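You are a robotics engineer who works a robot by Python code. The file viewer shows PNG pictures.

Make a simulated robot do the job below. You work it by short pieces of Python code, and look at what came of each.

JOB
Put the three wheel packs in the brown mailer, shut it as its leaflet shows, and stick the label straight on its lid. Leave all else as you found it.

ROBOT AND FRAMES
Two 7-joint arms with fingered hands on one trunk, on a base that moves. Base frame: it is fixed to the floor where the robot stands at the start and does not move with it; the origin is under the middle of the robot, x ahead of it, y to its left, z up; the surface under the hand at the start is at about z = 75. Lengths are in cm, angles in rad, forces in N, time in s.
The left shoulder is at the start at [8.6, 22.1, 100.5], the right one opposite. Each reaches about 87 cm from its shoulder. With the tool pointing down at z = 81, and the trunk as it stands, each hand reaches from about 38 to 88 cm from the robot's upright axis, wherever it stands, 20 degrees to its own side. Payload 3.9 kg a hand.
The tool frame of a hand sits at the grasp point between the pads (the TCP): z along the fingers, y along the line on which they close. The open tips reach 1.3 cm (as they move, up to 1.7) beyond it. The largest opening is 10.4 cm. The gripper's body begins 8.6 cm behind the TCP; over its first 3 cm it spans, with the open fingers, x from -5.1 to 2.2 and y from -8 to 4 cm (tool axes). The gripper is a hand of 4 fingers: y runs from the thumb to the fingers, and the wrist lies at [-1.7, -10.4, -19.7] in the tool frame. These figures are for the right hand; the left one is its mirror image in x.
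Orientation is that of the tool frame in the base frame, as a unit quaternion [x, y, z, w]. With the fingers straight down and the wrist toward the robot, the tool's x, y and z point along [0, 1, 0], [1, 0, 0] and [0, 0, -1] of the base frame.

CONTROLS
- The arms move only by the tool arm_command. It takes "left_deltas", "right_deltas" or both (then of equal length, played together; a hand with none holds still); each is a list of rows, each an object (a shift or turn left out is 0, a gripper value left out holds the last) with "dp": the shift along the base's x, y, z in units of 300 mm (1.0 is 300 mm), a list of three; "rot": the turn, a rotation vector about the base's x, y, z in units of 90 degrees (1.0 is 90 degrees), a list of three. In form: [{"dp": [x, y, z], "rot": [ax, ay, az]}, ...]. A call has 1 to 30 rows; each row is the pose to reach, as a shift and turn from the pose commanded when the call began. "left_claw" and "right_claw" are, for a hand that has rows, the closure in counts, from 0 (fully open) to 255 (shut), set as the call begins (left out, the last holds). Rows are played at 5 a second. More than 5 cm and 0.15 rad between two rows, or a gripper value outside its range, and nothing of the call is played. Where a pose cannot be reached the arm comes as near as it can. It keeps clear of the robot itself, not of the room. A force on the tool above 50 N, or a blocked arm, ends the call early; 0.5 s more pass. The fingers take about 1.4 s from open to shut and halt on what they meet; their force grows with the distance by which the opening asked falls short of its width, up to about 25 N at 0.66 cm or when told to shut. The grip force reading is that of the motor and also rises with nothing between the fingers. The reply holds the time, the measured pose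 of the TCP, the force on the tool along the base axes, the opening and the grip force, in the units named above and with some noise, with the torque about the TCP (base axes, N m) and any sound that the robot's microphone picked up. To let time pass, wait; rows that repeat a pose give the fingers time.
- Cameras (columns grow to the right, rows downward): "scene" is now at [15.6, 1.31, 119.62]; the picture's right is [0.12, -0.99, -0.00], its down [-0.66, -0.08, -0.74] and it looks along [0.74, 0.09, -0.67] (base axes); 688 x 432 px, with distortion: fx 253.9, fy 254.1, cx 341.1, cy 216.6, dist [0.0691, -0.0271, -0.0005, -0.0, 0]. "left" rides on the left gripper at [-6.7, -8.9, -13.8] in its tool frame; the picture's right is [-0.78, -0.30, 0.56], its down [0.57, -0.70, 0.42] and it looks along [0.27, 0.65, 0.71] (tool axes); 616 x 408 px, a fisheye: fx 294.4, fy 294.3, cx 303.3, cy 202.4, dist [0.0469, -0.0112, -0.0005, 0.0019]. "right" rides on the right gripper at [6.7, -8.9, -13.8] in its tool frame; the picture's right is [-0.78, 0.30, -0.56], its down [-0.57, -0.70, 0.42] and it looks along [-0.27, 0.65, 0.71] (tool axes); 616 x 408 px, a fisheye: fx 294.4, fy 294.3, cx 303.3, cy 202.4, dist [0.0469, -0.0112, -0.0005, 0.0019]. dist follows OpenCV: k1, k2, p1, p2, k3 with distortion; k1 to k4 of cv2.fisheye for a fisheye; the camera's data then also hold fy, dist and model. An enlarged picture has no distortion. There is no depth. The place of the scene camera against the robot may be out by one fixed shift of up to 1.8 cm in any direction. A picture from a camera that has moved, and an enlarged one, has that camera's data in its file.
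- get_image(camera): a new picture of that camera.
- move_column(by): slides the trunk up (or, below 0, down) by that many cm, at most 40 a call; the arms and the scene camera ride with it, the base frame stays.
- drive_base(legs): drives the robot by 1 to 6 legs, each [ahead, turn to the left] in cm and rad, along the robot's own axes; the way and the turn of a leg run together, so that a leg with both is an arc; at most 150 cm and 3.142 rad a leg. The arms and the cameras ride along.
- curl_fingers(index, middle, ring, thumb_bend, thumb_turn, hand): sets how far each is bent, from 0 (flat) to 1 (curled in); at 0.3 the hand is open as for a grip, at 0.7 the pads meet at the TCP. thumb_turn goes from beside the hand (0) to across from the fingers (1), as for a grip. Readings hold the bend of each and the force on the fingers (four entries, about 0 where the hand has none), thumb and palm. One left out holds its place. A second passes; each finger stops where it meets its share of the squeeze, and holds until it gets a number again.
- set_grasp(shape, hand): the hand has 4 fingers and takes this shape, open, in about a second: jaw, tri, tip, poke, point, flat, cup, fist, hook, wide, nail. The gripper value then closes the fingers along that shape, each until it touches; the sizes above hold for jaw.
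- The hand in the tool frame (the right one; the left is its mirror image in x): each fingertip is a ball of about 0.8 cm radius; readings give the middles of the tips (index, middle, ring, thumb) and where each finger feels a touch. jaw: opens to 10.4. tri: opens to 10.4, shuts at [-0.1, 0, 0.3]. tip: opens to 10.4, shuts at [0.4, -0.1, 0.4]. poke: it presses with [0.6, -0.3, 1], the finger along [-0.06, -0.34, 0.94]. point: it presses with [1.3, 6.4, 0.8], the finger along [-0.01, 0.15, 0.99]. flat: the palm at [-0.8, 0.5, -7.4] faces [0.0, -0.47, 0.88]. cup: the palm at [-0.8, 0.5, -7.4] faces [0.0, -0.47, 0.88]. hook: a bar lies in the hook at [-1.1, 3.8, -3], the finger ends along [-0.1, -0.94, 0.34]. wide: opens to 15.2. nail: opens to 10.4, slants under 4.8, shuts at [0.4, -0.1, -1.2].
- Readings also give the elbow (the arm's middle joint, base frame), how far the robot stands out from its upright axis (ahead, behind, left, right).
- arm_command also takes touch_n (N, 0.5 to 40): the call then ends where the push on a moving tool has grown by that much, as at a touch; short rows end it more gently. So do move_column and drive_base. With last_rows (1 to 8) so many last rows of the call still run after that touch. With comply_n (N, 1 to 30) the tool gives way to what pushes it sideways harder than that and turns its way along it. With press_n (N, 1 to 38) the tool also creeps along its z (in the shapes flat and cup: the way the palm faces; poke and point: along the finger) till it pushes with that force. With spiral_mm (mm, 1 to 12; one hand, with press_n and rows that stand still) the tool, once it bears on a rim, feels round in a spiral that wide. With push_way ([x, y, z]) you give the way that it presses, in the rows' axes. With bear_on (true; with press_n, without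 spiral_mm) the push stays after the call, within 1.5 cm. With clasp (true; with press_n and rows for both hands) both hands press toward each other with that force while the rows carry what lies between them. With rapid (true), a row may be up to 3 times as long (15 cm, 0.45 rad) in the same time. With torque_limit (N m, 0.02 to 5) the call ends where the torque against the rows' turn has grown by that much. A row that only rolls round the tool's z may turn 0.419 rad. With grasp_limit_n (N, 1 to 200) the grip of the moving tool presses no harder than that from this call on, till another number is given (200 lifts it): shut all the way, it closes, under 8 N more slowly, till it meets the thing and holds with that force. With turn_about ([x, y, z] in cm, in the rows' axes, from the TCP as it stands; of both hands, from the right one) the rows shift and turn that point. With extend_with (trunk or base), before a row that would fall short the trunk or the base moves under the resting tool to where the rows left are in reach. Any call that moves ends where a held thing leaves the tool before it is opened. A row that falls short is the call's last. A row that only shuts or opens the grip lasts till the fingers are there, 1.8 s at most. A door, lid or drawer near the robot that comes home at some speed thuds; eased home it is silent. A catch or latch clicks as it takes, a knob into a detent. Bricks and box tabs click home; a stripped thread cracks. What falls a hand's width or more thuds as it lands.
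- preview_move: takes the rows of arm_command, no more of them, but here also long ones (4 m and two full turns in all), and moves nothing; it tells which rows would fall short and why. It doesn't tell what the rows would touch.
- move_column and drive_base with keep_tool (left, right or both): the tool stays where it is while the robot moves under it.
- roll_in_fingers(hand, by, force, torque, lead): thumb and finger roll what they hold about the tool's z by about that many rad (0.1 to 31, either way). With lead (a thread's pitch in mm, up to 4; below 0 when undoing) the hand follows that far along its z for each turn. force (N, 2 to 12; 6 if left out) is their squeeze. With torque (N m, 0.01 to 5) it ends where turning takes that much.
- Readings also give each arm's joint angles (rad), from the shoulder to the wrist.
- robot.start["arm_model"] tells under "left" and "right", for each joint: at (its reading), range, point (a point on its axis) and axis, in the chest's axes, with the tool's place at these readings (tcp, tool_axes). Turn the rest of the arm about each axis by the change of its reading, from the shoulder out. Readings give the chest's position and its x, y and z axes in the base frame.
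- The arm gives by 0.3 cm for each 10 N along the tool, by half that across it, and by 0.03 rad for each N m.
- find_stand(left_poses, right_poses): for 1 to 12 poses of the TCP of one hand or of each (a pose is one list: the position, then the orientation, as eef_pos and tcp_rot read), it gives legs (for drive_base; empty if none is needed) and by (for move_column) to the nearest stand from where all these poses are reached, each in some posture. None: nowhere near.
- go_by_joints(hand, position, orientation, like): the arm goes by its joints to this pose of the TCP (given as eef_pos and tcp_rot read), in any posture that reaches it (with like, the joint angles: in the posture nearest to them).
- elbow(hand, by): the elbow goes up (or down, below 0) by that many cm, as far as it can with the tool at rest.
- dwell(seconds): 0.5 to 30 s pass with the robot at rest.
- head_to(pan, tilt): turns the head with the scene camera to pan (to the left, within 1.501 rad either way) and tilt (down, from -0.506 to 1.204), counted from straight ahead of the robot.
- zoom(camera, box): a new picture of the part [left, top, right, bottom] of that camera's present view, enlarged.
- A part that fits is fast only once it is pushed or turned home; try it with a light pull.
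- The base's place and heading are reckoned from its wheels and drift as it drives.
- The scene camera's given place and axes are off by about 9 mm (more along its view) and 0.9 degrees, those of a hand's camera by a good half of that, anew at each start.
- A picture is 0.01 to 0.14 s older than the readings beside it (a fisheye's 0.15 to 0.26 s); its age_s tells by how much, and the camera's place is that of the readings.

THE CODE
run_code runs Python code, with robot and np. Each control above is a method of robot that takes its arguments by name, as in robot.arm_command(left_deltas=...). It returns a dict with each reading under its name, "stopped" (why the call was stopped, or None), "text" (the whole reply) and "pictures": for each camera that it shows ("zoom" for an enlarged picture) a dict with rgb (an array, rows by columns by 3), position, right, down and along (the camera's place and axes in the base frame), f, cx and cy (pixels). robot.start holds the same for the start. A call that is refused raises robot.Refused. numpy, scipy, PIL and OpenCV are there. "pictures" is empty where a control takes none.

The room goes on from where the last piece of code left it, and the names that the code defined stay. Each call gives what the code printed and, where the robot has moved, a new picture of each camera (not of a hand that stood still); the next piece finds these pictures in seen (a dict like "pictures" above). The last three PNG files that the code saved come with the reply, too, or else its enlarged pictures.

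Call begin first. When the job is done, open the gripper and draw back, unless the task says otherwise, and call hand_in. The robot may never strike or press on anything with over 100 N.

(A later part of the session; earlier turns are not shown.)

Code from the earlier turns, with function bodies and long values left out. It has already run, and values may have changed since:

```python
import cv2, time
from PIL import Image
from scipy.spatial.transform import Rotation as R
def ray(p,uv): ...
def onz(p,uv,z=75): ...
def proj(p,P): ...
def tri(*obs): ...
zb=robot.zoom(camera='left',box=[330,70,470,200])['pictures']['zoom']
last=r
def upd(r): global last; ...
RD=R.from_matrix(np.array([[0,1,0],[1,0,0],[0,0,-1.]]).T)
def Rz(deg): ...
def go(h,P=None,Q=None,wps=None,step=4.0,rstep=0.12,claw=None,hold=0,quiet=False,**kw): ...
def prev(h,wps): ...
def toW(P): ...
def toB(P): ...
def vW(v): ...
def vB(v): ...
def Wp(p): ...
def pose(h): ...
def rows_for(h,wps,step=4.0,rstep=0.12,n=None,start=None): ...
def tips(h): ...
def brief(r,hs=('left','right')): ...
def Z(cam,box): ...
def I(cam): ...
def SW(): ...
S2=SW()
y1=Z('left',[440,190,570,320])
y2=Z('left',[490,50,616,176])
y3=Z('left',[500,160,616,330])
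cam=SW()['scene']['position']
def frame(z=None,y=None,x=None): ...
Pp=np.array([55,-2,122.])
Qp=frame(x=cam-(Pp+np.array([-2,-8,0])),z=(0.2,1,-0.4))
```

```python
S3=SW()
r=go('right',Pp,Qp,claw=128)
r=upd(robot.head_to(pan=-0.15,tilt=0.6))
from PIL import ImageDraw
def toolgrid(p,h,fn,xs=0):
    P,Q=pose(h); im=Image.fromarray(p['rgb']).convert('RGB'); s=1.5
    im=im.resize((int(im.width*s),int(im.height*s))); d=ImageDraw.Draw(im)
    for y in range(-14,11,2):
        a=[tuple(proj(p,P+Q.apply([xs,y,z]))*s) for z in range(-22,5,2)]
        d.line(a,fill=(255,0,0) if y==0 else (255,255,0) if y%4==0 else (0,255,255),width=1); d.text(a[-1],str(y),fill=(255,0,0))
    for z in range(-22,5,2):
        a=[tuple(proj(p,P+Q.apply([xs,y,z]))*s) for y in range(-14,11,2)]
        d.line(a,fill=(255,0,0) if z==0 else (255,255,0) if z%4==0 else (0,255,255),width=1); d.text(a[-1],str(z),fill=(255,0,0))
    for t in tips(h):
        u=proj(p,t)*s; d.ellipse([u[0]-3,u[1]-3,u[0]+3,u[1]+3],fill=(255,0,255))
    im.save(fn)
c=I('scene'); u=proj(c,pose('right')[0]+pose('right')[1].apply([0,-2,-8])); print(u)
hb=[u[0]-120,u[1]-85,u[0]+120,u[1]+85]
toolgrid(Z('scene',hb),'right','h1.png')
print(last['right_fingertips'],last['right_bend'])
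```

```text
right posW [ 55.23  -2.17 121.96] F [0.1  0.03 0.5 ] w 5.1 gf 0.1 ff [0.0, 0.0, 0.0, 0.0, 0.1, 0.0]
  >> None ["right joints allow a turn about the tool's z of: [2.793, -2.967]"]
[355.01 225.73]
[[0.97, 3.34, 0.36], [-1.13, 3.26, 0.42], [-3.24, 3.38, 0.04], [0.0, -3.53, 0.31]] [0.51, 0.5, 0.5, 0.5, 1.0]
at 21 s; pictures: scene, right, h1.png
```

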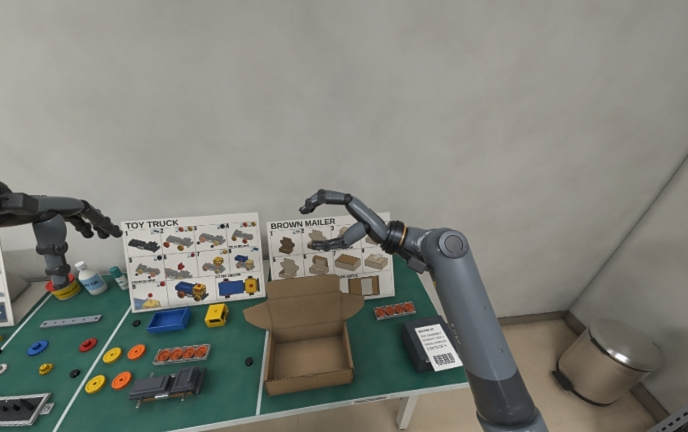

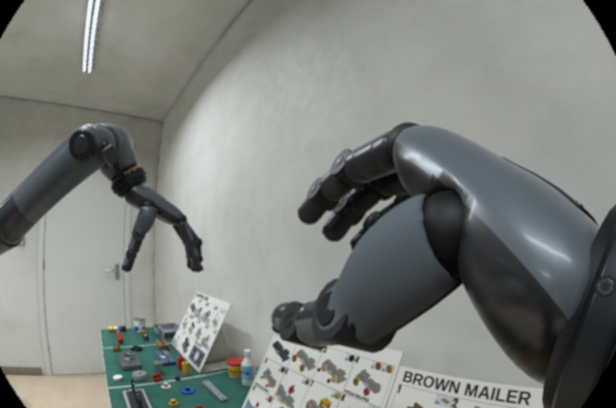

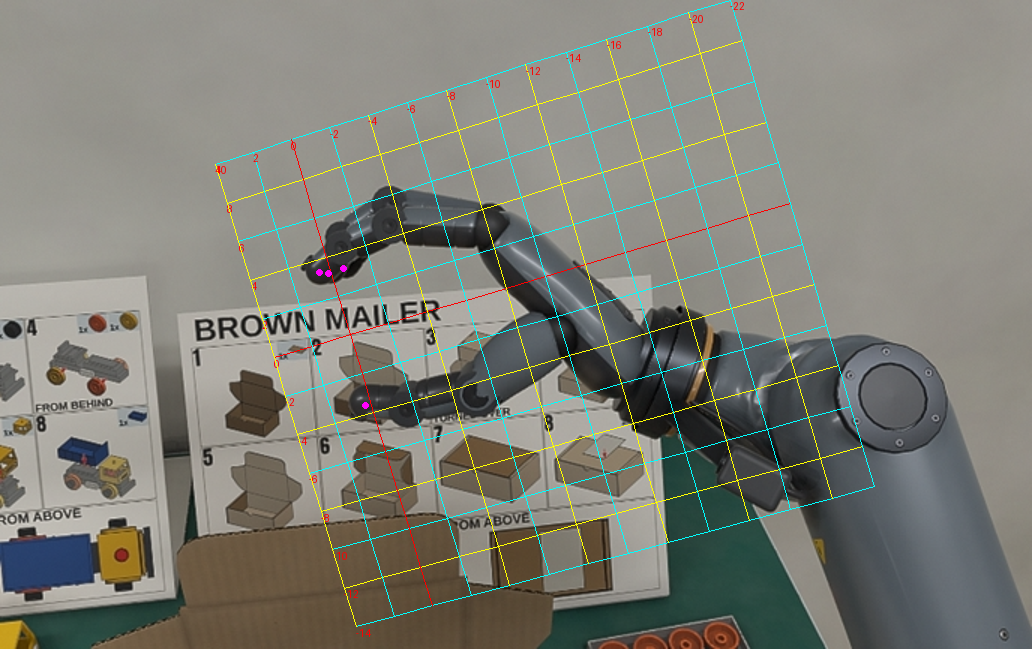

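```python
r=go('right',(62,-29,125),RD)
r=upd(robot.move_column(by=-18)); brief(r)
r=upd(robot.head_to(pan=-0.1,tilt=0.75))
r=go('right',(66,-28,95),Rz(3)*RD)
```

```text
right posW [ 61.72 -28.89 125.15] F [-0.53  0.36 -0.3 ] w 5.1 gf 0.0 ff [0.1, 0.0, 0.0, 0.0, 0.0, 0.0]
  >> None ["right joints allow a turn about the tool's z of: [2.443, -1.92]"]
left posW [ 55.06  35.29 102.  ] F [ 0.19  0.06 -0.5 ] w 10.38 gf 0.1 ff [0.1, 0.0, 0.0, 0.0, 0.1, 0.0]
right posW [ 61.75 -28.78 107.16] F [0.38 0.12 0.9 ] w 5.1 gf 0.0 ff [0.1, 0.0, 0.0, 0.1, 0.0, 0.0]
right posW [ 66.07 -28.12  94.87] F [ 0.07  0.44 -0.8 ] w 5.1 gf 0.0 ff [0.0, 0.1, 0.0, 0.1, 0.0, 0.1]
  >> None ["right joints allow a turn about the tool's z of: [2.443, -1.92]"]
at 29 s; pictures: scene, right, left
```

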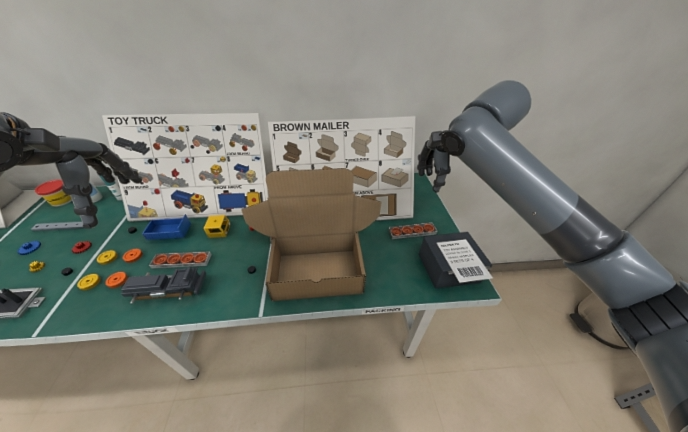

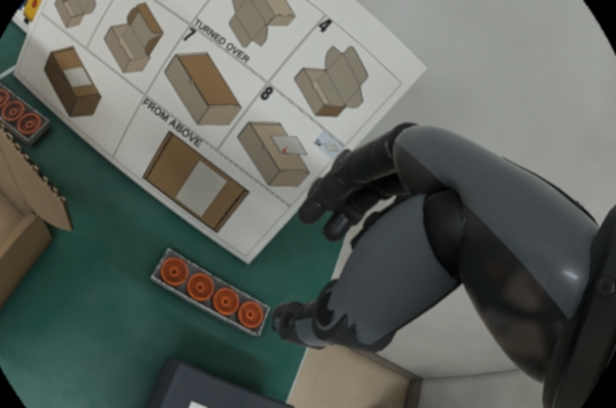

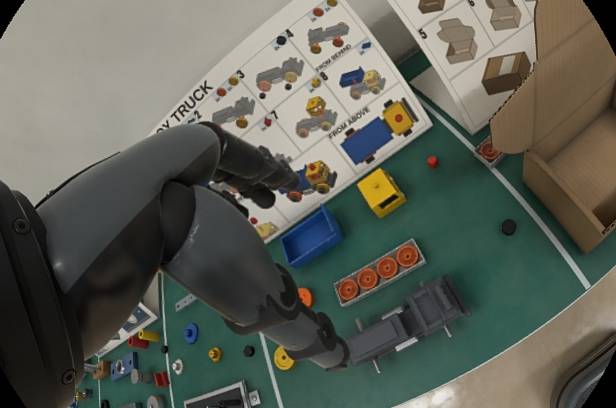

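```python
S4=SW()
a1=Z('right',[135,220,285,370])
a2=Z('right',[125,110,275,260])
a3=Z('left',[315,205,455,345])
```

```text
at 29 s; pictures: 039_zoom.png, 040_zoom.png, 041_zoom.png
```

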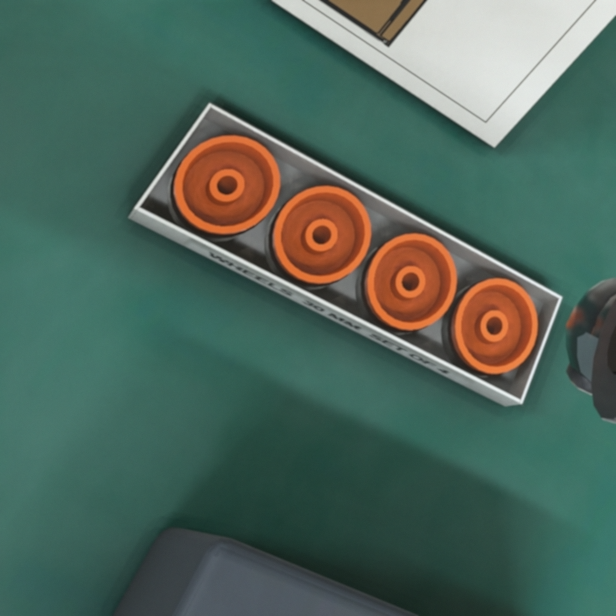

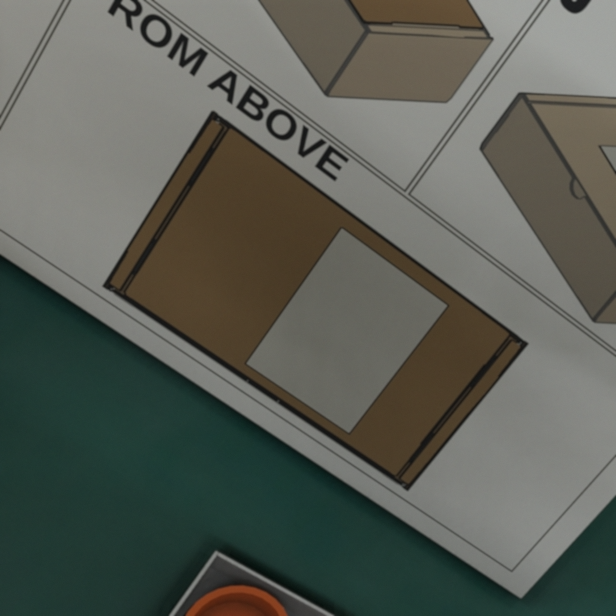

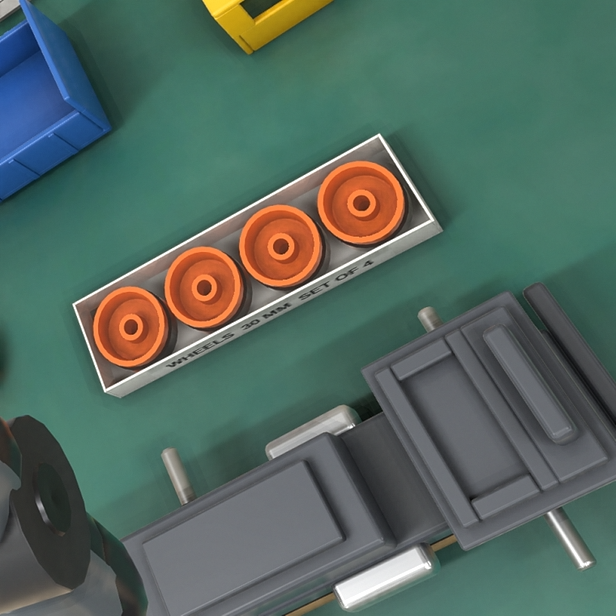

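```python
H=cv2.getPerspectiveTransform(np.float32([(214,113),(527,344),(408,489),(103,286)]),np.float32([(0,0),(21.8,0),(21.8,13.7),(0,13.7)]))
print(cv2.perspectiveTransform(np.float32([[(342,228),(447,305),(349,434),(246,362)]]),H))
c1=[(210,103),(562,296),(522,402),(135,207)]
for z in (76,76.5): print('p1',z,[onz(a1,uv,z) for uv in c1])
for uv,uv2 in zip(c1,[(290,541),(320,471),(355,468),(324,543)]): print(tri((a1,uv),(y2,uv2)))
print('bottom',onz(a1,(129,218),75),onz(a1,(505,406),75))
print('leaflet BR',onz(a1,(494,147)))
c2=[(73,303),(380,134),(434,221),(106,391)]
for z in (76,76.5): print('p2',z,[onz(a3,uv,z) for uv in c2])
print('bottom',onz(a3,(121,398),75),onz(a3,(443,231),75))
print('axle tips',onz(a3,(168,451),77),onz(a3,(427,310),77),'tank',onz(a3,(345,408),77.5),onz(a3,(268,445),77.5),'chassis',onz(a3,(362,370),79),onz(a3,(535,284),78))
print('cab',onz(a3,(248,54)),'tipper',onz(a3,(111,130)),onz(a3,(0,200)))
```

```text
[[[ 9.07  1.08]
  [16.54  1.09]
  [16.66 12.71]
  [ 9.07 12.53]]]
p1 76 [array([ 68.43, -20.72,  76.  ]), array([ 69.52, -34.63,  76.  ]), array([ 65.75, -34.9 ,  76.  ]), array([ 64.68, -20.99,  76.  ])]
p1 76.5 [array([ 68.26, -20.73,  76.5 ]), array([ 69.33, -34.44,  76.5 ]), array([ 65.61, -34.7 ,  76.5 ]), array([ 64.56, -21.  ,  76.5 ])]
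(array([ 68.51, -20.73,  75.99]), [0.07, 0.07])
(array([ 69.5 , -34.69,  75.68]), [0.15, 0.15])
(array([ 65.87, -35.13,  75.38]), [0.05, 0.05])
(array([ 64.93, -21.01,  75.62]), [0.15, 0.15])
bottom [ 64.57 -21.04  75.  ] [ 65.62 -34.79  75.  ]
leaflet BR [ 73.28 -29.89  75.  ]
p2 76 [array([64.73, 43.72, 76.  ]), array([63.96, 29.96, 76.  ]), array([60.24, 30.17, 76.  ]), array([60.98, 43.86, 76.  ])]
p2 76.5 [array([64.5 , 43.52, 76.5 ]), array([63.73, 29.94, 76.5 ]), array([60.06, 30.15, 76.5 ]), array([60.8 , 43.66, 76.5 ])]
bottom [60.83 43.78 75.  ] [60.14 30.16 75.  ]
axle tips [57.67 42.17 77.  ] [57.52 31.94 77.  ] tank [55.99 35.8  77.5 ] [56.13 38.67 77.5 ] chassis [56.32 34.45 79.  ] [56.34 28.69 78.  ]
cab [70.46 32.52 75.  ] tipper [71.1  39.31 75.  ] [71.3  45.46 75.  ]
at 29 s; pictures: none, as the robot has not moved
```

```python
Q1=Rz(4.4)*RD
r=go('right',(67.0,-27.4,80),Q1,claw=108,step=3)
print(tips('right'))
```

```text
right posW [ 66.84 -27.26  80.06] F [-0.78  0.49  0.9 ] w 5.85 gf 0.1 ff [0.0, 0.0, 0.1, 0.0, 0.0, 0.0]
  >> None ["right joints allow a turn about the tool's z of: [2.094, -1.571]"]
[[ 70.51 -26.01  79.7 ]
 [ 70.62 -28.08  79.65]
 [ 70.99 -30.28  80.07]
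 [ 63.1  -27.54  79.71]]
at 30 s; pictures: scene, right
```

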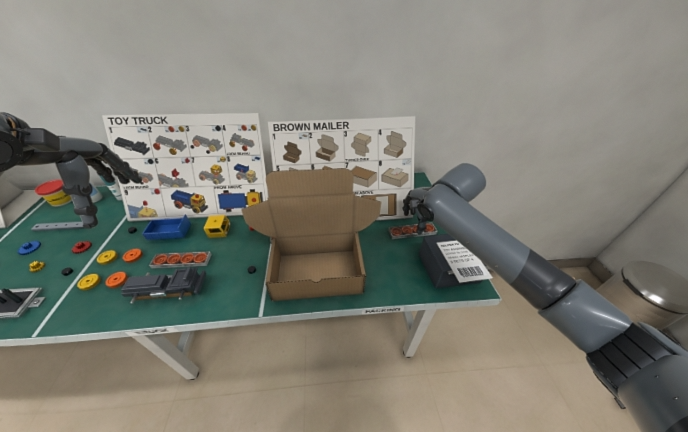

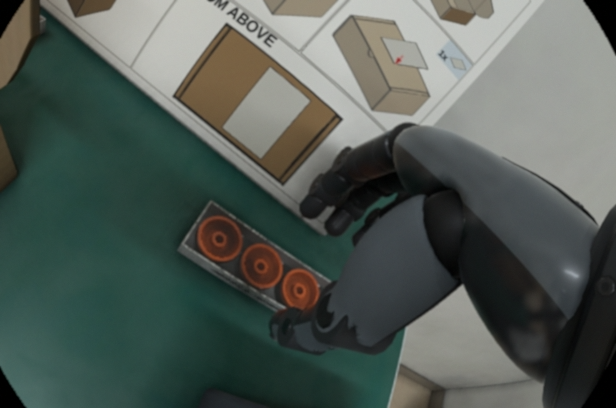

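```python
p=SW()['right']; print(onz(p,(211,201),76.4),onz(p,(182,245),76.4), toW(last['right_elbow']))
r=go('right',(67.0,-27.4,75.6),Q1,step=0.6,touch_n=3)
print(tips('right'))
```

```text
[ 68.26 -20.58  76.4 ] [ 64.41 -20.9   76.4 ] [ 23.31 -39.99  94.82]
right posW [ 66.99 -27.23  76.29] F [0.23 0.28 0.6 ] w 5.9 gf 0.0 ff [0.0, 0.1, 0.1, 0.0, 0.5, 0.0]
  >> stopped in row 8 (right hand): the force on the tool changed by as much as was asked; the commanded pose now lies on the row's line, as far along as the tool got ["right joints allow a turn about the tool's z of: [2.094, -1.396]", "stopped in row 8 (right hand): the force on the tool changed by as much as was asked; the commanded pose now lies on the row's line, as far along as the tool got"]
[[ 70.66 -25.98  75.94]
 [ 70.83 -28.02  75.86]
 [ 71.13 -30.26  76.28]
 [ 63.11 -27.51  75.98]]
at 33 s; pictures: scene, right
```

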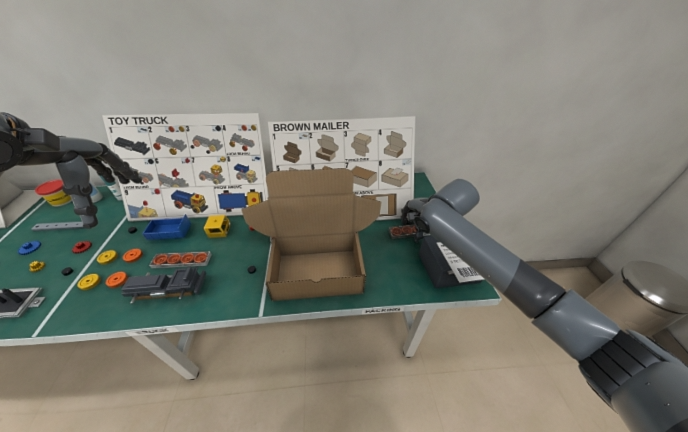

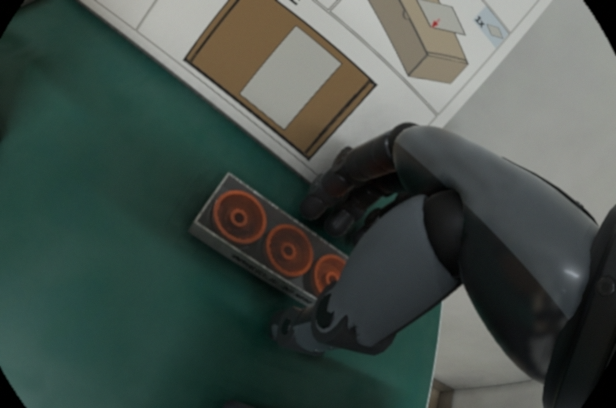

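```python
r=go('right',(67.0,-27.3,76.4),Q1,claw=255,hold=3,grasp_limit_n=10)
print(tips('right'))
r=go('right',(66.5,-27.3,82),Q1,step=1.2,hold=2)
print(tips('right'))
```

```text
right posW [ 66.98 -27.41  76.42] F [-0.02  0.41 -0.5 ] w 3.47 gf 2.2 ff [1.1, 0.7, 0.1, 0.0, 1.8, 0.1]
  >> None ["right joints allow a turn about the tool's z of: [2.094, -1.396]"]
[[ 69.34 -26.29  76.  ]
 [ 69.43 -28.26  76.  ]
 [ 69.49 -30.38  76.37]
 [ 64.22 -27.64  76.12]]
right posW [ 66.44 -27.45  81.98] F [-0.55 -0.59  0.1 ] w 3.08 gf 9.7 ff [5.7, 2.8, 1.9, 0.1, 10.4, 0.0]
  >> None ["right joints allow a turn about the tool's z of: [2.269, -1.745]"]
[[ 68.56 -26.39  81.58]
 [ 68.75 -28.42  81.52]
 [ 68.76 -30.41  81.93]
 [ 63.77 -27.63  81.67]]
at 36 s; pictures: scene, right
```

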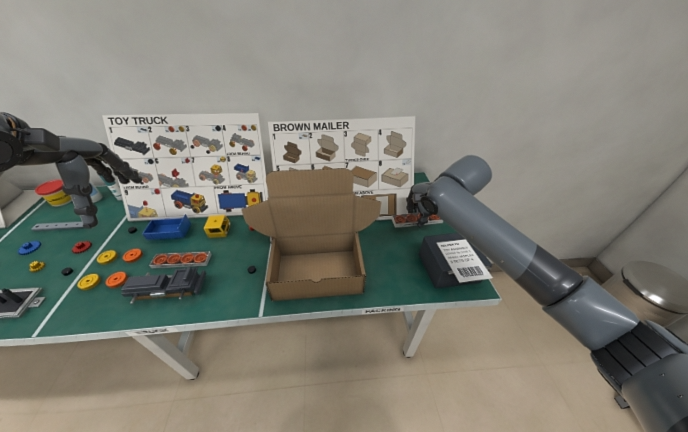

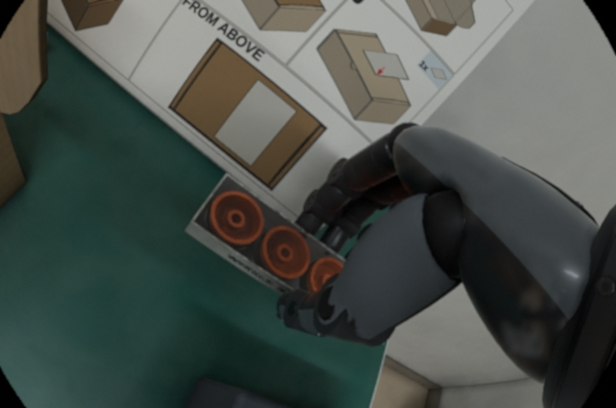

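```python
r=go('right',wps=[((66,-27.5,92),Q1),((51,-27.5,92),RD),((51,-4,92),RD)],step=3)
```

```text
right posW [51.18 -3.76 92.02] F [ 1.21  0.16 -0.6 ] w 3.08 gf 9.8 ff [5.3, 3.0, 1.8, 0.0, 9.8, 0.1]
  >> None ["right joints allow a turn about the tool's z of: [1.396, -4.363]"]
at 40 s; pictures: scene, right
```

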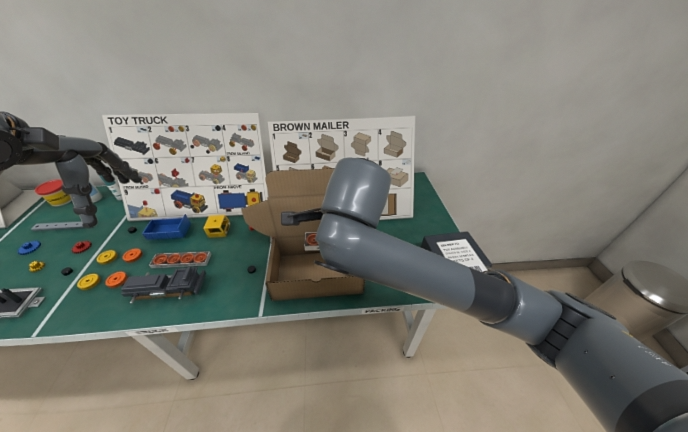

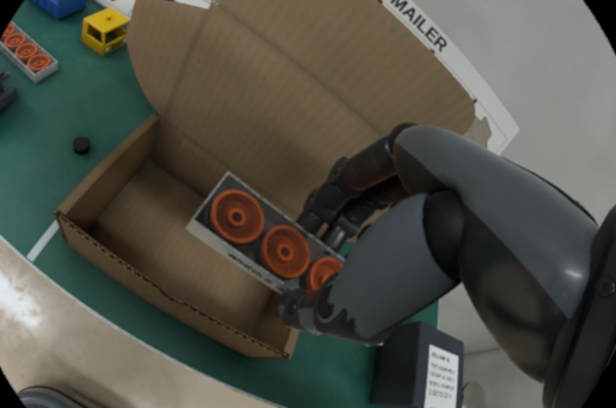

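```python
S5=SW()
b1=Z('right',[40,90,200,250])
b2=Z('right',[170,260,310,400])
b3=Z('left',[490,110,616,270])
```

```text
at 40 s; pictures: 051_zoom.png, 052_zoom.png, 053_zoom.png
```

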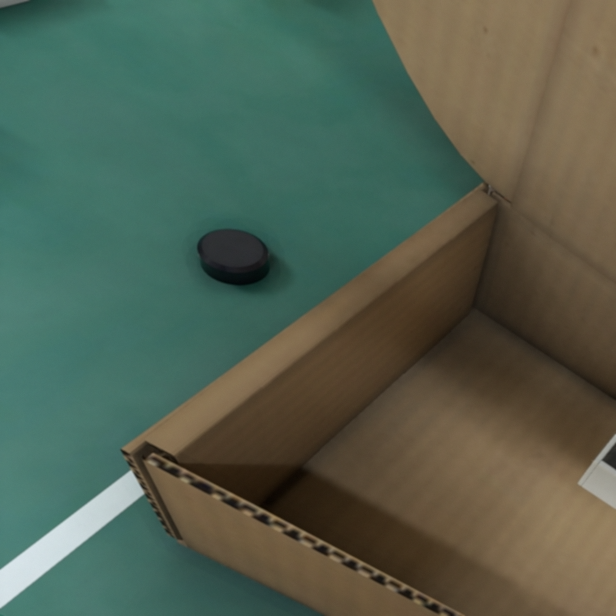

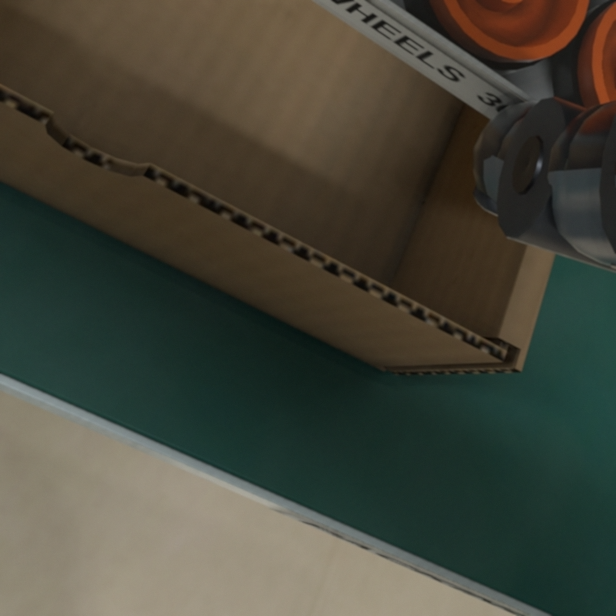

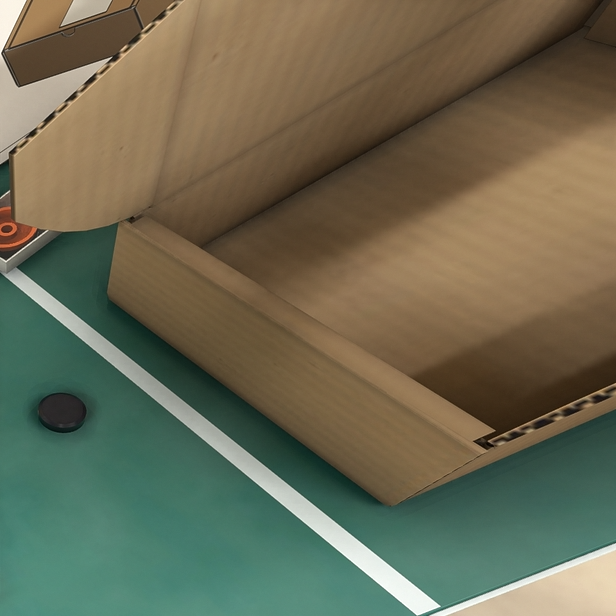

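```python
print('FL top outer',tri((b1,(122,450)),(b3,(485,451)),(y3,(553,548))))
print('FL bottom',onz(b1,(183,543)),onz(b3,(391,505)))
print('RL top outer',tri((b1,(483,184)),(b3,(119,223))))
print('RL bottom',onz(b3,(107,298)))
print('RL top inner',tri((b1,(497,203)),(b3,(141,217))))
print('RL floor',onz(b1,(475,307),75.3))
print('FL top inner',tri((b1,(176,456)),(b3,(495,431))))
print('FR bottom',onz(b2,(385,373)),'FR top',[onz(b2,(521,372),z) for z in (82,82.3,82.6)])
print('RR floor',onz(b3,(585,37),75.3))
print('notch',onz(b2,(50,117),82.3),onz(b2,(148,170),82.3))
print('edge',onz(b2,(0,375)),onz(b2,(540,612)))
R5=S5['right']
print('wing tip',tri((b3,(11,153)),(y1,(340,455))), tri((b3,(14,221)),(y1,(322,462))))
```

```text
FL top outer (array([47.8 , 12.18, 82.38]), [0.48, 0.28, 0.37])
FL bottom [47.46 12.02 75.  ] [47.95 11.92 75.  ]
RL top outer (array([61.08, 12.27, 83.01]), [0.09, 0.09])
RL bottom [61.49 11.89 75.  ]
RL top inner (array([60.82, 11.48, 82.89]), [0.08, 0.08])
RL floor [61.13 11.43 75.3 ]
FL top inner (array([48.01, 11.38, 82.62]), [0.23, 0.23])
FR bottom [ 47.59 -10.24  75.  ] FR top [array([ 47.67, -10.69,  82.  ]), array([ 47.6 , -10.52,  82.3 ]), array([ 47.52, -10.35,  82.6 ])]
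RR floor [60.44 -8.91 75.3 ]
notch [47.66  2.14 82.3 ] [47.65 -0.2  82.3 ]
edge [43.8  -0.65 75.  ] [ 43.95 -17.59  75.  ]
wing tip (array([61.45, 17.11, 92.6 ]), [0.19, 0.19]) (array([61.62, 16.98, 87.85]), [0.17, 0.17])
at 40 s; pictures: none, as the robot has not moved
```

```python
r=go('right',wps=[((54.0,1.3,90),RD),((54.1,1.3,84),RD)],step=2.5,hold=1)
r=go('right',(54.1,1.3,76.2),RD,step=0.7,touch_n=2.5)
```

```text
right posW [54.12  1.22 83.99] F [ 0.34 -0.42 -0.3 ] w 3.07 gf 10.2 ff [5.3, 2.7, 1.7, 0.0, 9.8, 0.0]
  >> None ["right joints allow a turn about the tool's z of: [0.524, -4.189]"]
right posW [53.92  1.41 76.71] F [ 1.4  -1.14  0.1 ] w 3.08 gf 10.1 ff [5.2, 3.0, 2.0, 0.0, 10.0, 0.0]
  >> stopped in row 12 (right hand): the force on the tool changed by as much as was asked; the commanded pose now lies on the row's line, as far along as the tool got ["right joints allow a turn about the tool's z of: [0.873, -4.014]", "stopped in row 12 (right hand): the force on the tool changed by as much as was asked; the commanded pose now lies on the row's line, as far along as the tool got"]
at 45 s; pictures: scene, right
```

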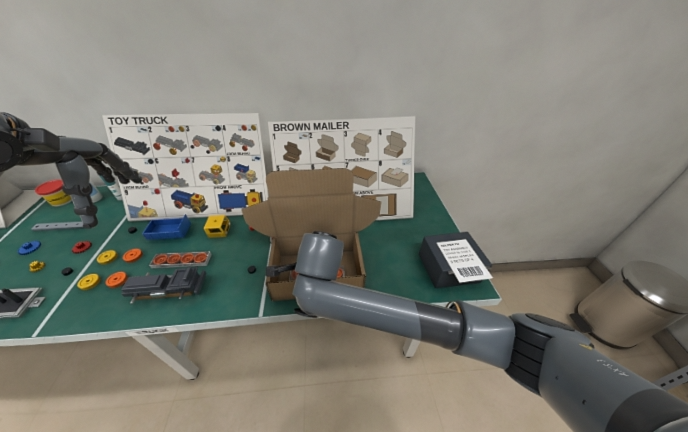

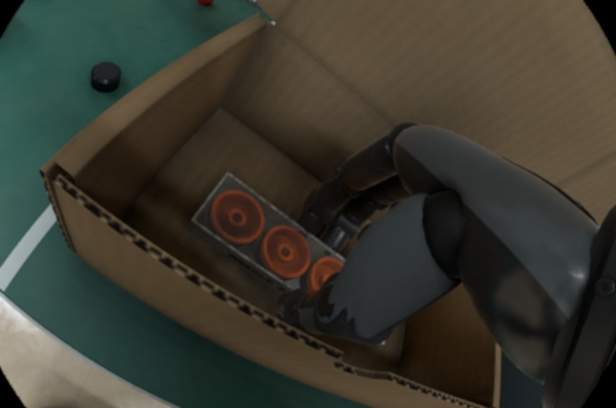

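```python
r=go('right',(54.05,1.35,76.8),RD,claw=143,hold=3)
r=go('right',wps=[((54.05,1.35,86),RD),((52,1.35,93),RD)],step=2)
```

```text
right posW [54.13  1.22 76.72] F [ 0.72 -0.3   0.6 ] w 4.28 gf 0.0 ff [0.0, 0.0, 0.0, 0.0, 0.0, 0.0]
  >> None ["right joints allow a turn about the tool's z of: [0.873, -4.014]"]
right posW [51.94  1.33 92.94] F [-0.32 -0.31  0.  ] w 4.29 gf 0.1 ff [0.1, 0.1, 0.0, 0.0, 0.0, 0.0]
  >> None ["right joints allow a turn about the tool's z of: [1.571, -4.363]"]
at 48 s; pictures: scene, right
```

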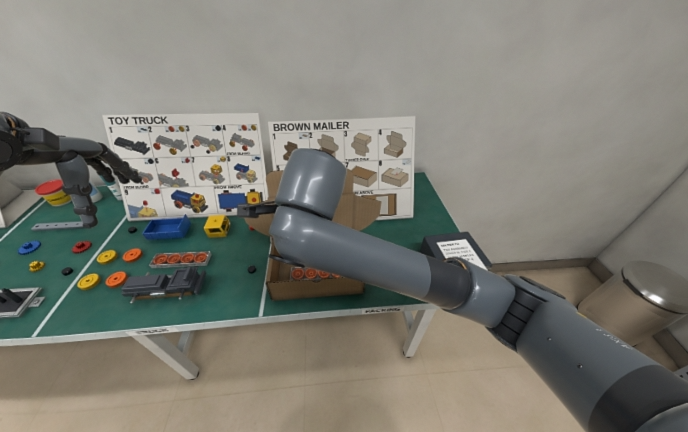

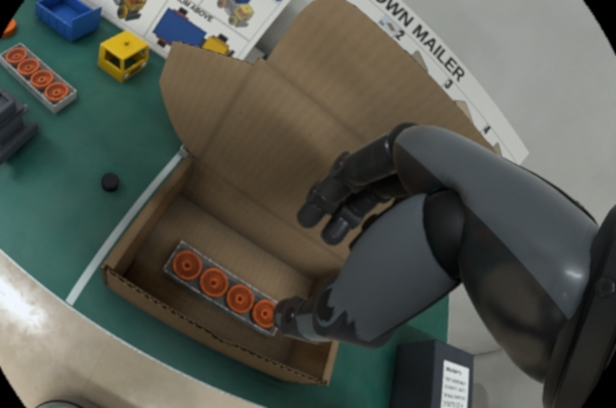

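```python
r=go('right',(48,-28,102),RD)
Q2=Rz(-3.2)*RD
r=go('left',wps=[((62.6,36.5,92),Q2),((62.6,36.5,84),Q2)],claw=122,step=3,hold=1)
print(tips('left'))
d1=Z('left',[270,150,470,350])
```

```text
right posW [ 47.98 -28.02 101.93] F [0.1  0.35 0.5 ] w 4.29 gf 0.1 ff [0.0, 0.1, 0.0, 0.1, 0.0, 0.1]
  >> None ["right joints allow a turn about the tool's z of: [1.92, -3.84]"]
left posW [62.45 36.57 84.06] F [ 0.49  0.78 -0.4 ] w 5.38 gf 0.0 ff [0.0, 0.0, 0.0, 0.0, 0.1, 0.0]
  >> None ["left joints allow a turn about the tool's z of: [1.745, -2.618]"]
[[65.82 35.39 83.69]
 [65.89 37.51 83.69]
 [66.12 39.67 84.09]
 [59.02 36.8  83.78]]
at 52 s; pictures: scene, right, left, 062_zoom.png
```

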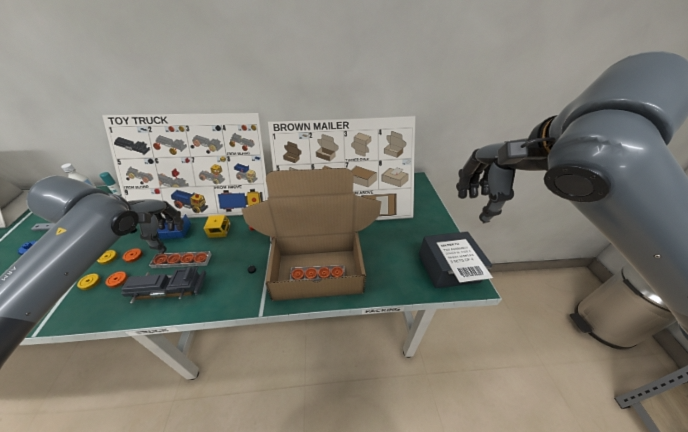

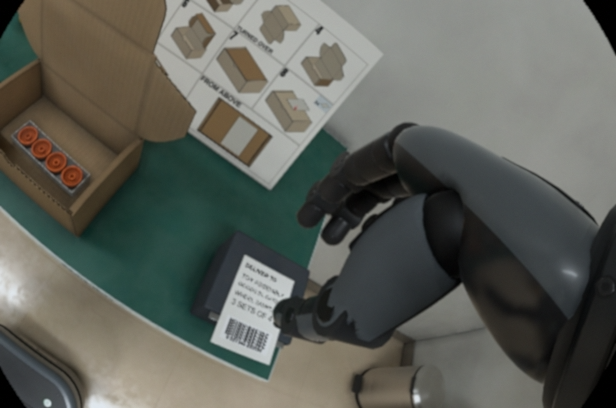

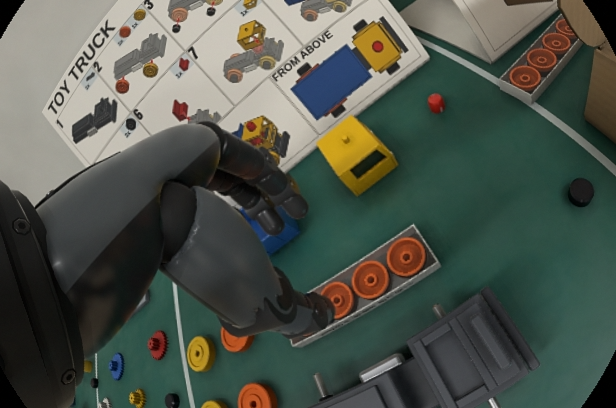

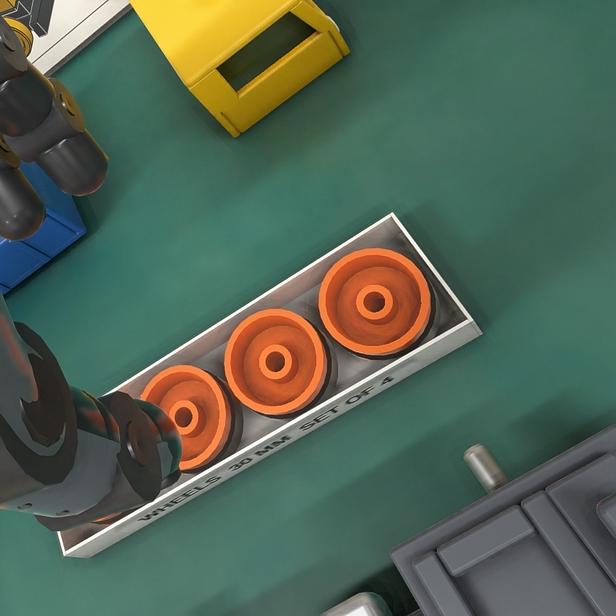

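```python
print([onz(d1,uv,76.4) for uv in [(393,213),(472,319),(64,554)]], onz(d1,(482,333)),onz(d1,(88,557)))
print('chassis',tri((d1,(391,552)),(a3,(362,370))),'axle',tri((d1,(472,449)),(a3,(427,310))))
print('cab',onz(d1,(236,138)),onz(d1,(351,53)))
S6=SW()
r=go('left',(62.5,36.5,79),Q2,step=1.5)
r=go('left',(62.5,36.5,76.4),Q2,step=0.6,touch_n=2.5)
print(tips('left'))
```

```text
[array([63.6 , 29.71, 76.4 ]), array([59.96, 29.89, 76.4 ]), array([60.64, 43.57, 76.4 ])] [59.97 29.89 75.  ] [60.66 43.64 75.  ]
chassis (array([55.86, 34.08, 80.42]), [0.15, 0.15]) axle (array([56.76, 31.64, 79.61]), [0.06, 0.06])
cab [70.26 32.26 75.  ] [70.15 27.29 75.  ]
left posW [62.57 36.4  78.87] F [-0.68 -0.52 -0.5 ] w 5.38 gf 0.1 ff [0.1, 0.0, 0.0, 0.0, 0.0, 0.0]
  >> None ["left joints allow a turn about the tool's z of: [1.745, -2.443]"]
left posW [62.55 36.61 76.48] F [-0.18  0.57 -0.4 ] w 5.38 gf 0.1 ff [0.0, 0.0, 0.0, 0.0, 0.1, 0.1]
  >> None ["left joints allow a turn about the tool's z of: [1.571, -2.443]"]
[[65.92 35.43 76.12]
 [66.   37.55 76.1 ]
 [66.22 39.71 76.5 ]
 [59.12 36.84 76.19]]
at 55 s; pictures: scene, left
```

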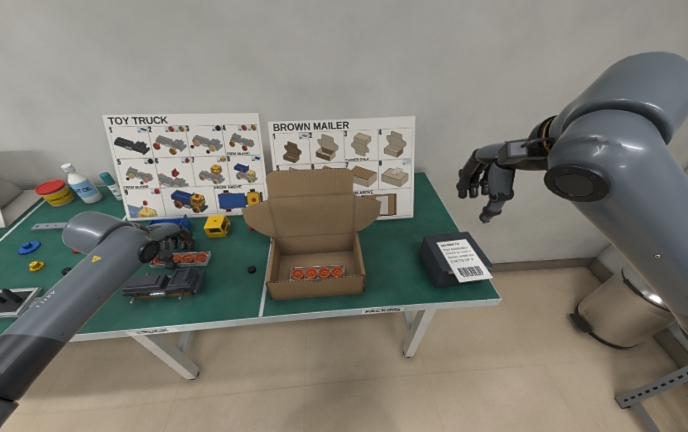

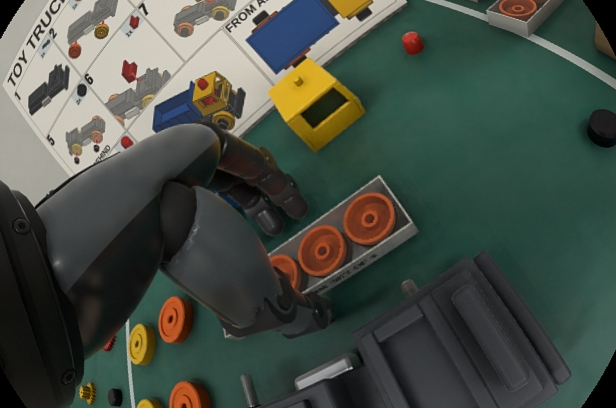

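```python
r=go('left',(62.35,36.5,76.4),Q2,claw=255,hold=7,grasp_limit_n=10)
print(tips('left'))
r=go('left',wps=[((62.5,36.5,80),Q2,4),((62.5,36.5,92),Q2)],step=2.5,hold=1)
```

```text
left posW [62.34 36.55 76.27] F [ 0.85 -0.05  0.3 ] w 3.19 gf 10.4 ff [5.8, 2.7, 1.9, 0.0, 10.9, 0.0]
  >> None ["left joints allow a turn about the tool's z of: [1.571, -2.443]"]
[[64.6  35.55 75.91]
 [64.53 37.58 75.87]
 [64.6  39.55 76.18]
 [59.58 36.53 75.97]]
left posW [62.37 36.28 92.03] F [ 0.3  -0.64 -0.5 ] w 3.19 gf 9.9 ff [5.5, 2.9, 2.0, 0.0, 10.4, 0.1]
  >> None ["left joints allow a turn about the tool's z of: [1.92, -2.793]"]
at 59 s; pictures: scene, left
```

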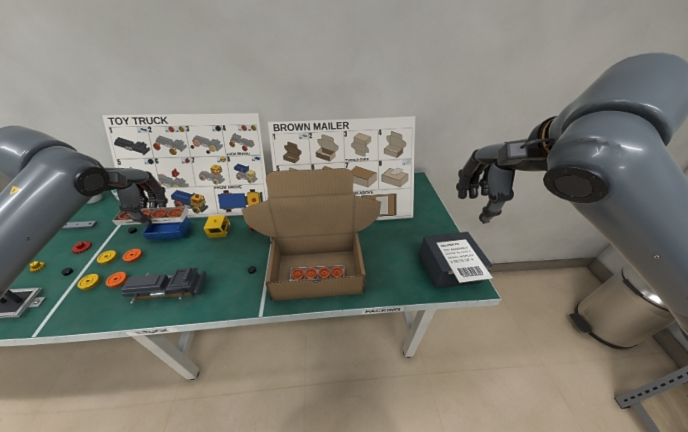

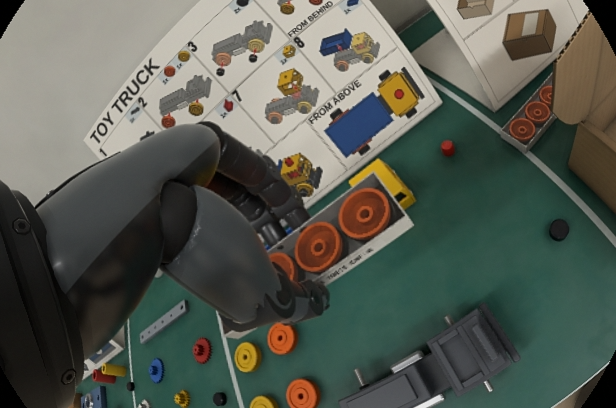

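```python
r=go('left',wps=[((52,33,92),RD),((52,6,92),RD),((54.1,1.0,85),RD)],step=3,hold=2)
p=I('left')
print(tips('left'))
e1=Z('left',[270,150,470,350])
```

```text
left posW [54.3   0.92 85.06] F [0.78 0.87 0.1 ] w 3.19 gf 9.7 ff [5.5, 2.9, 1.9, 0.1, 10.2, 0.0]
  >> None ["left joints allow a turn about the tool's z of: [4.189, -0.524]"]
[[56.52  0.05 84.64]
 [56.44  2.04 84.64]
 [56.42  4.02 84.95]
 [51.59  0.91 84.81]]
at 63 s; pictures: scene, left, 072_zoom.png
```

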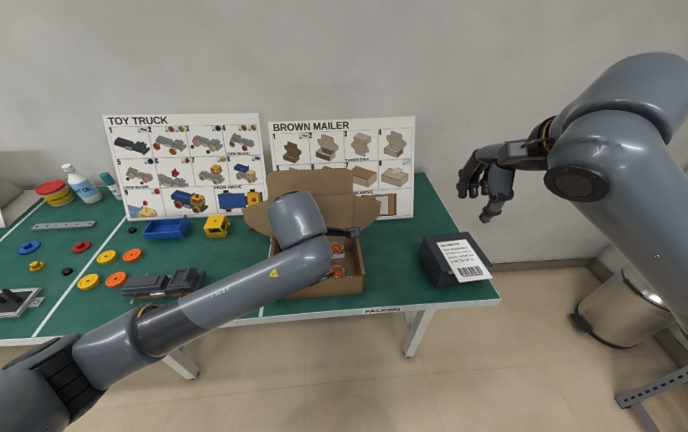

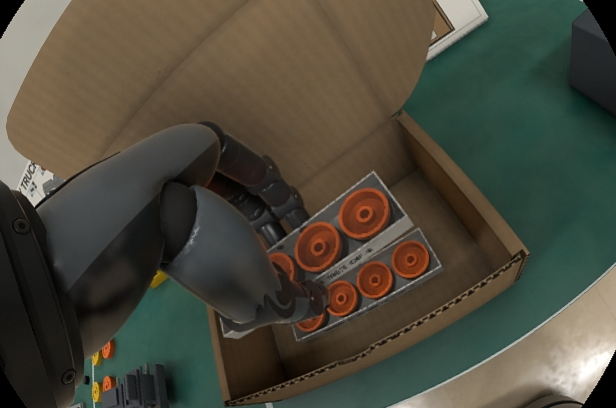

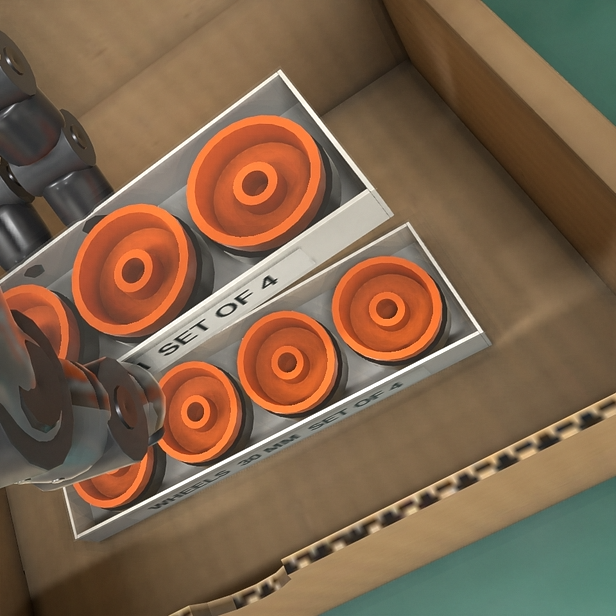

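```python
lo=np.array([onz(e1,uv,76.7) for uv in [(409,223),(481,331),(75,538)]]); hi=np.array([onz(e1,uv,85.2) for uv in [(279,70),(371,187)]])
print(lo,hi, onz(p,(222,329),85.2))
off=(lo[:2]-hi).mean(0); print(off)
```

```text
[[55.64 -5.73 76.7 ]
 [52.02 -5.56 76.7 ]
 [52.6   8.15 76.7 ]] [[56.31 -5.43 85.2 ]
 [52.68 -5.54 85.2 ]] [52.8   8.24 85.2 ]
[-0.66 -0.16 -8.5 ]
at 63 s; pictures: none, as the robot has not moved
```

```python
Qs=Rz(-2)*RD
r=go('left',(53.85,0.8,81),Qs,step=1.5,hold=1)
r=go('left',(53.85,0.8,77.3),Qs,step=0.5,touch_n=2.5)
```

```text
left posW [53.85  0.96 80.93] F [0.07 0.12 0.3 ] w 3.19 gf 10.2 ff [5.5, 2.8, 2.0, 0.1, 10.3, 0.0]
  >> None ["left joints allow a turn about the tool's z of: [4.189, -0.698]"]
left posW [53.75  0.87 78.03] F [-0.04 -0.54 -0.5 ] w 3.12 gf 10.3 ff [4.8, 3.2, 2.1, 0.0, 10.3, 0.1]
  >> stopped in row 8 (left hand): the force on the tool changed by as much as was asked; the commanded pose now lies on the row's line, as far along as the tool got ["left joints allow a turn about the tool's z of: [4.189, -0.873]", "stopped in row 8 (left hand): the force on the tool changed by as much as was asked; the commanded pose now lies on the row's line, as far along as the tool got"]
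at 67 s; pictures: scene, left
```

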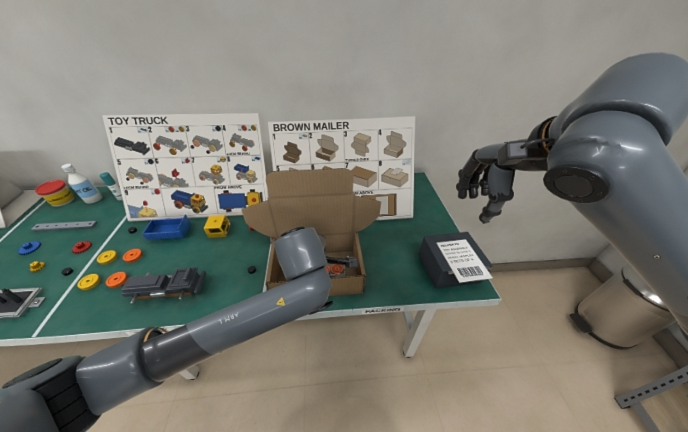

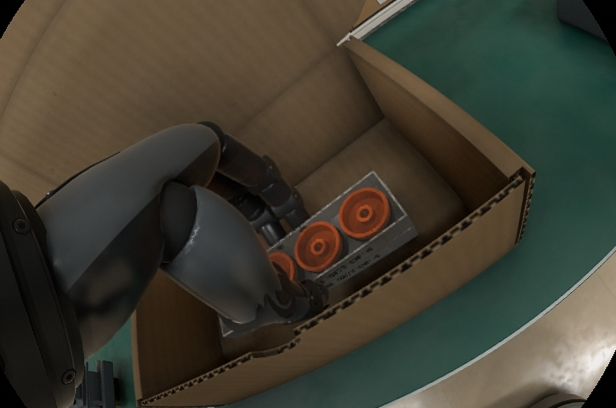

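```python
r=go('left',(53.85,0.87,78.05),Qs,claw=141,hold=3)
r=go('left',wps=[((53.85,0.87,86),Qs),((52,2,93),RD),((52,28,95),RD)],step=2.5)
r=upd(robot.set_grasp(shape='point',hand='left')); print(r['left_fingertips'],r['left_bend'])
r=upd(robot.set_grasp(shape='poke',hand='right')); print(r['right_fingertips'],r['right_bend'])
```

```text
left posW [53.75  0.87 78.01] F [0.6  0.08 0.2 ] w 4.45 gf 0.0 ff [0.0, 0.0, 0.0, 0.1, 0.0, 0.0]
  >> None ["left joints allow a turn about the tool's z of: [4.189, -0.873]"]
left posW [52.06 28.06 95.16] F [-0.69  0.21  0.3 ] w 4.46 gf 0.1 ff [0.0, 0.0, 0.0, 0.0, 0.1, 0.1]
  >> None ["left joints allow a turn about the tool's z of: [3.84, -1.92]"]
[[-1.34, 6.38, 0.02], [1.11, -0.66, -5.07], [3.02, -0.98, -5.79], [-2.01, 3.23, -2.62]] [0.29, 0.97, 0.97, 0.95, 0.84]
[[0.59, -0.57, 0.0], [-1.13, -0.3, -4.36], [-2.98, -0.72, -4.78], [1.81, 0.18, -3.33]] [0.74, 0.91, 0.91, 1.0, 0.84]
at 75 s; pictures: scene, right, left
```

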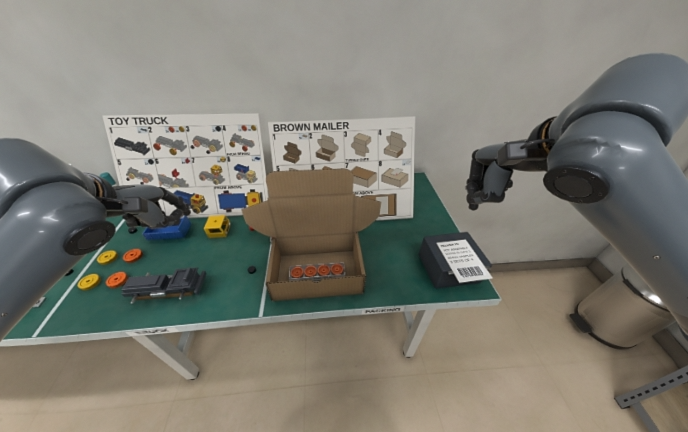

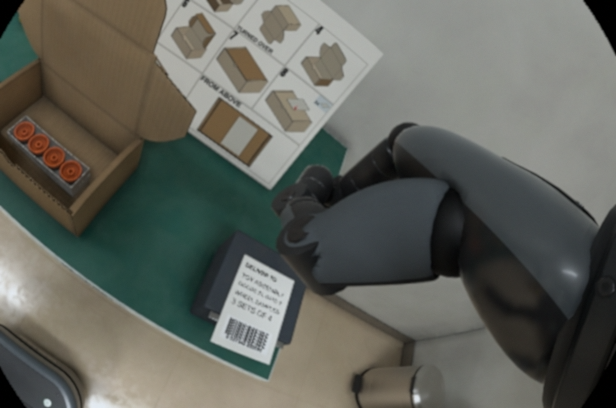

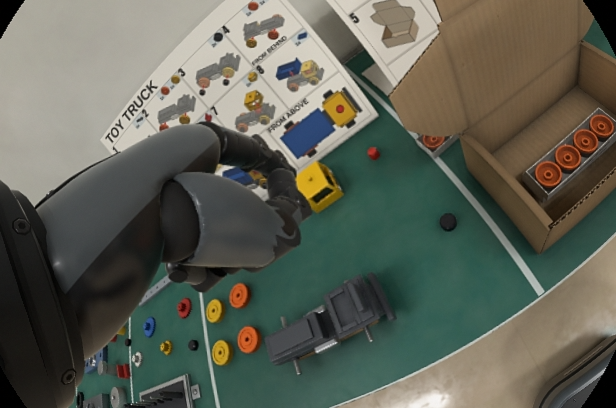

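```python
Qd=Rz(-62)*RD
ft=np.array([-1.34,6.38,0.02])
def tcp_for(P,Q,t): return np.array(P,float)-Q.apply(t)
wps=[(tcp_for((64,26,92),Qd,ft),Qd),(tcp_for((68.3,20,86),Qd,ft),Qd),(tcp_for((68.3,15,81),Qd,ft),Qd)]
_=prev('left',wps+[(tcp_for((68.3,12.5,77),Qd,ft),Qd)])
r=go('left',wps=wps,step=2.5,hold=1)
print(tips('left'))
```

```text
every row is in reach
left fingertips at the last pose, as now bent (base frame): [[77.1, 0.1, 76.9], [78.2, 7.4, 82.5], [80.0, 8.1, 83.0], [76.0, 3.3, 79.5]]
left posW [66.48 21.4  80.98] F [-0.09  0.29  1.2 ] w 0.0 gf 0.0 ff [0.0, 0.0, 0.1, 0.0, 0.0, 0.0]
  >> None ["left joints allow a turn about the tool's z of: [0.698, -3.142]"]
[[68.29 15.19 80.95]
 [67.12 22.54 86.53]
 [68.64 23.71 87.07]
 [66.33 17.89 83.55]]
at 79 s; pictures: scene, left
```

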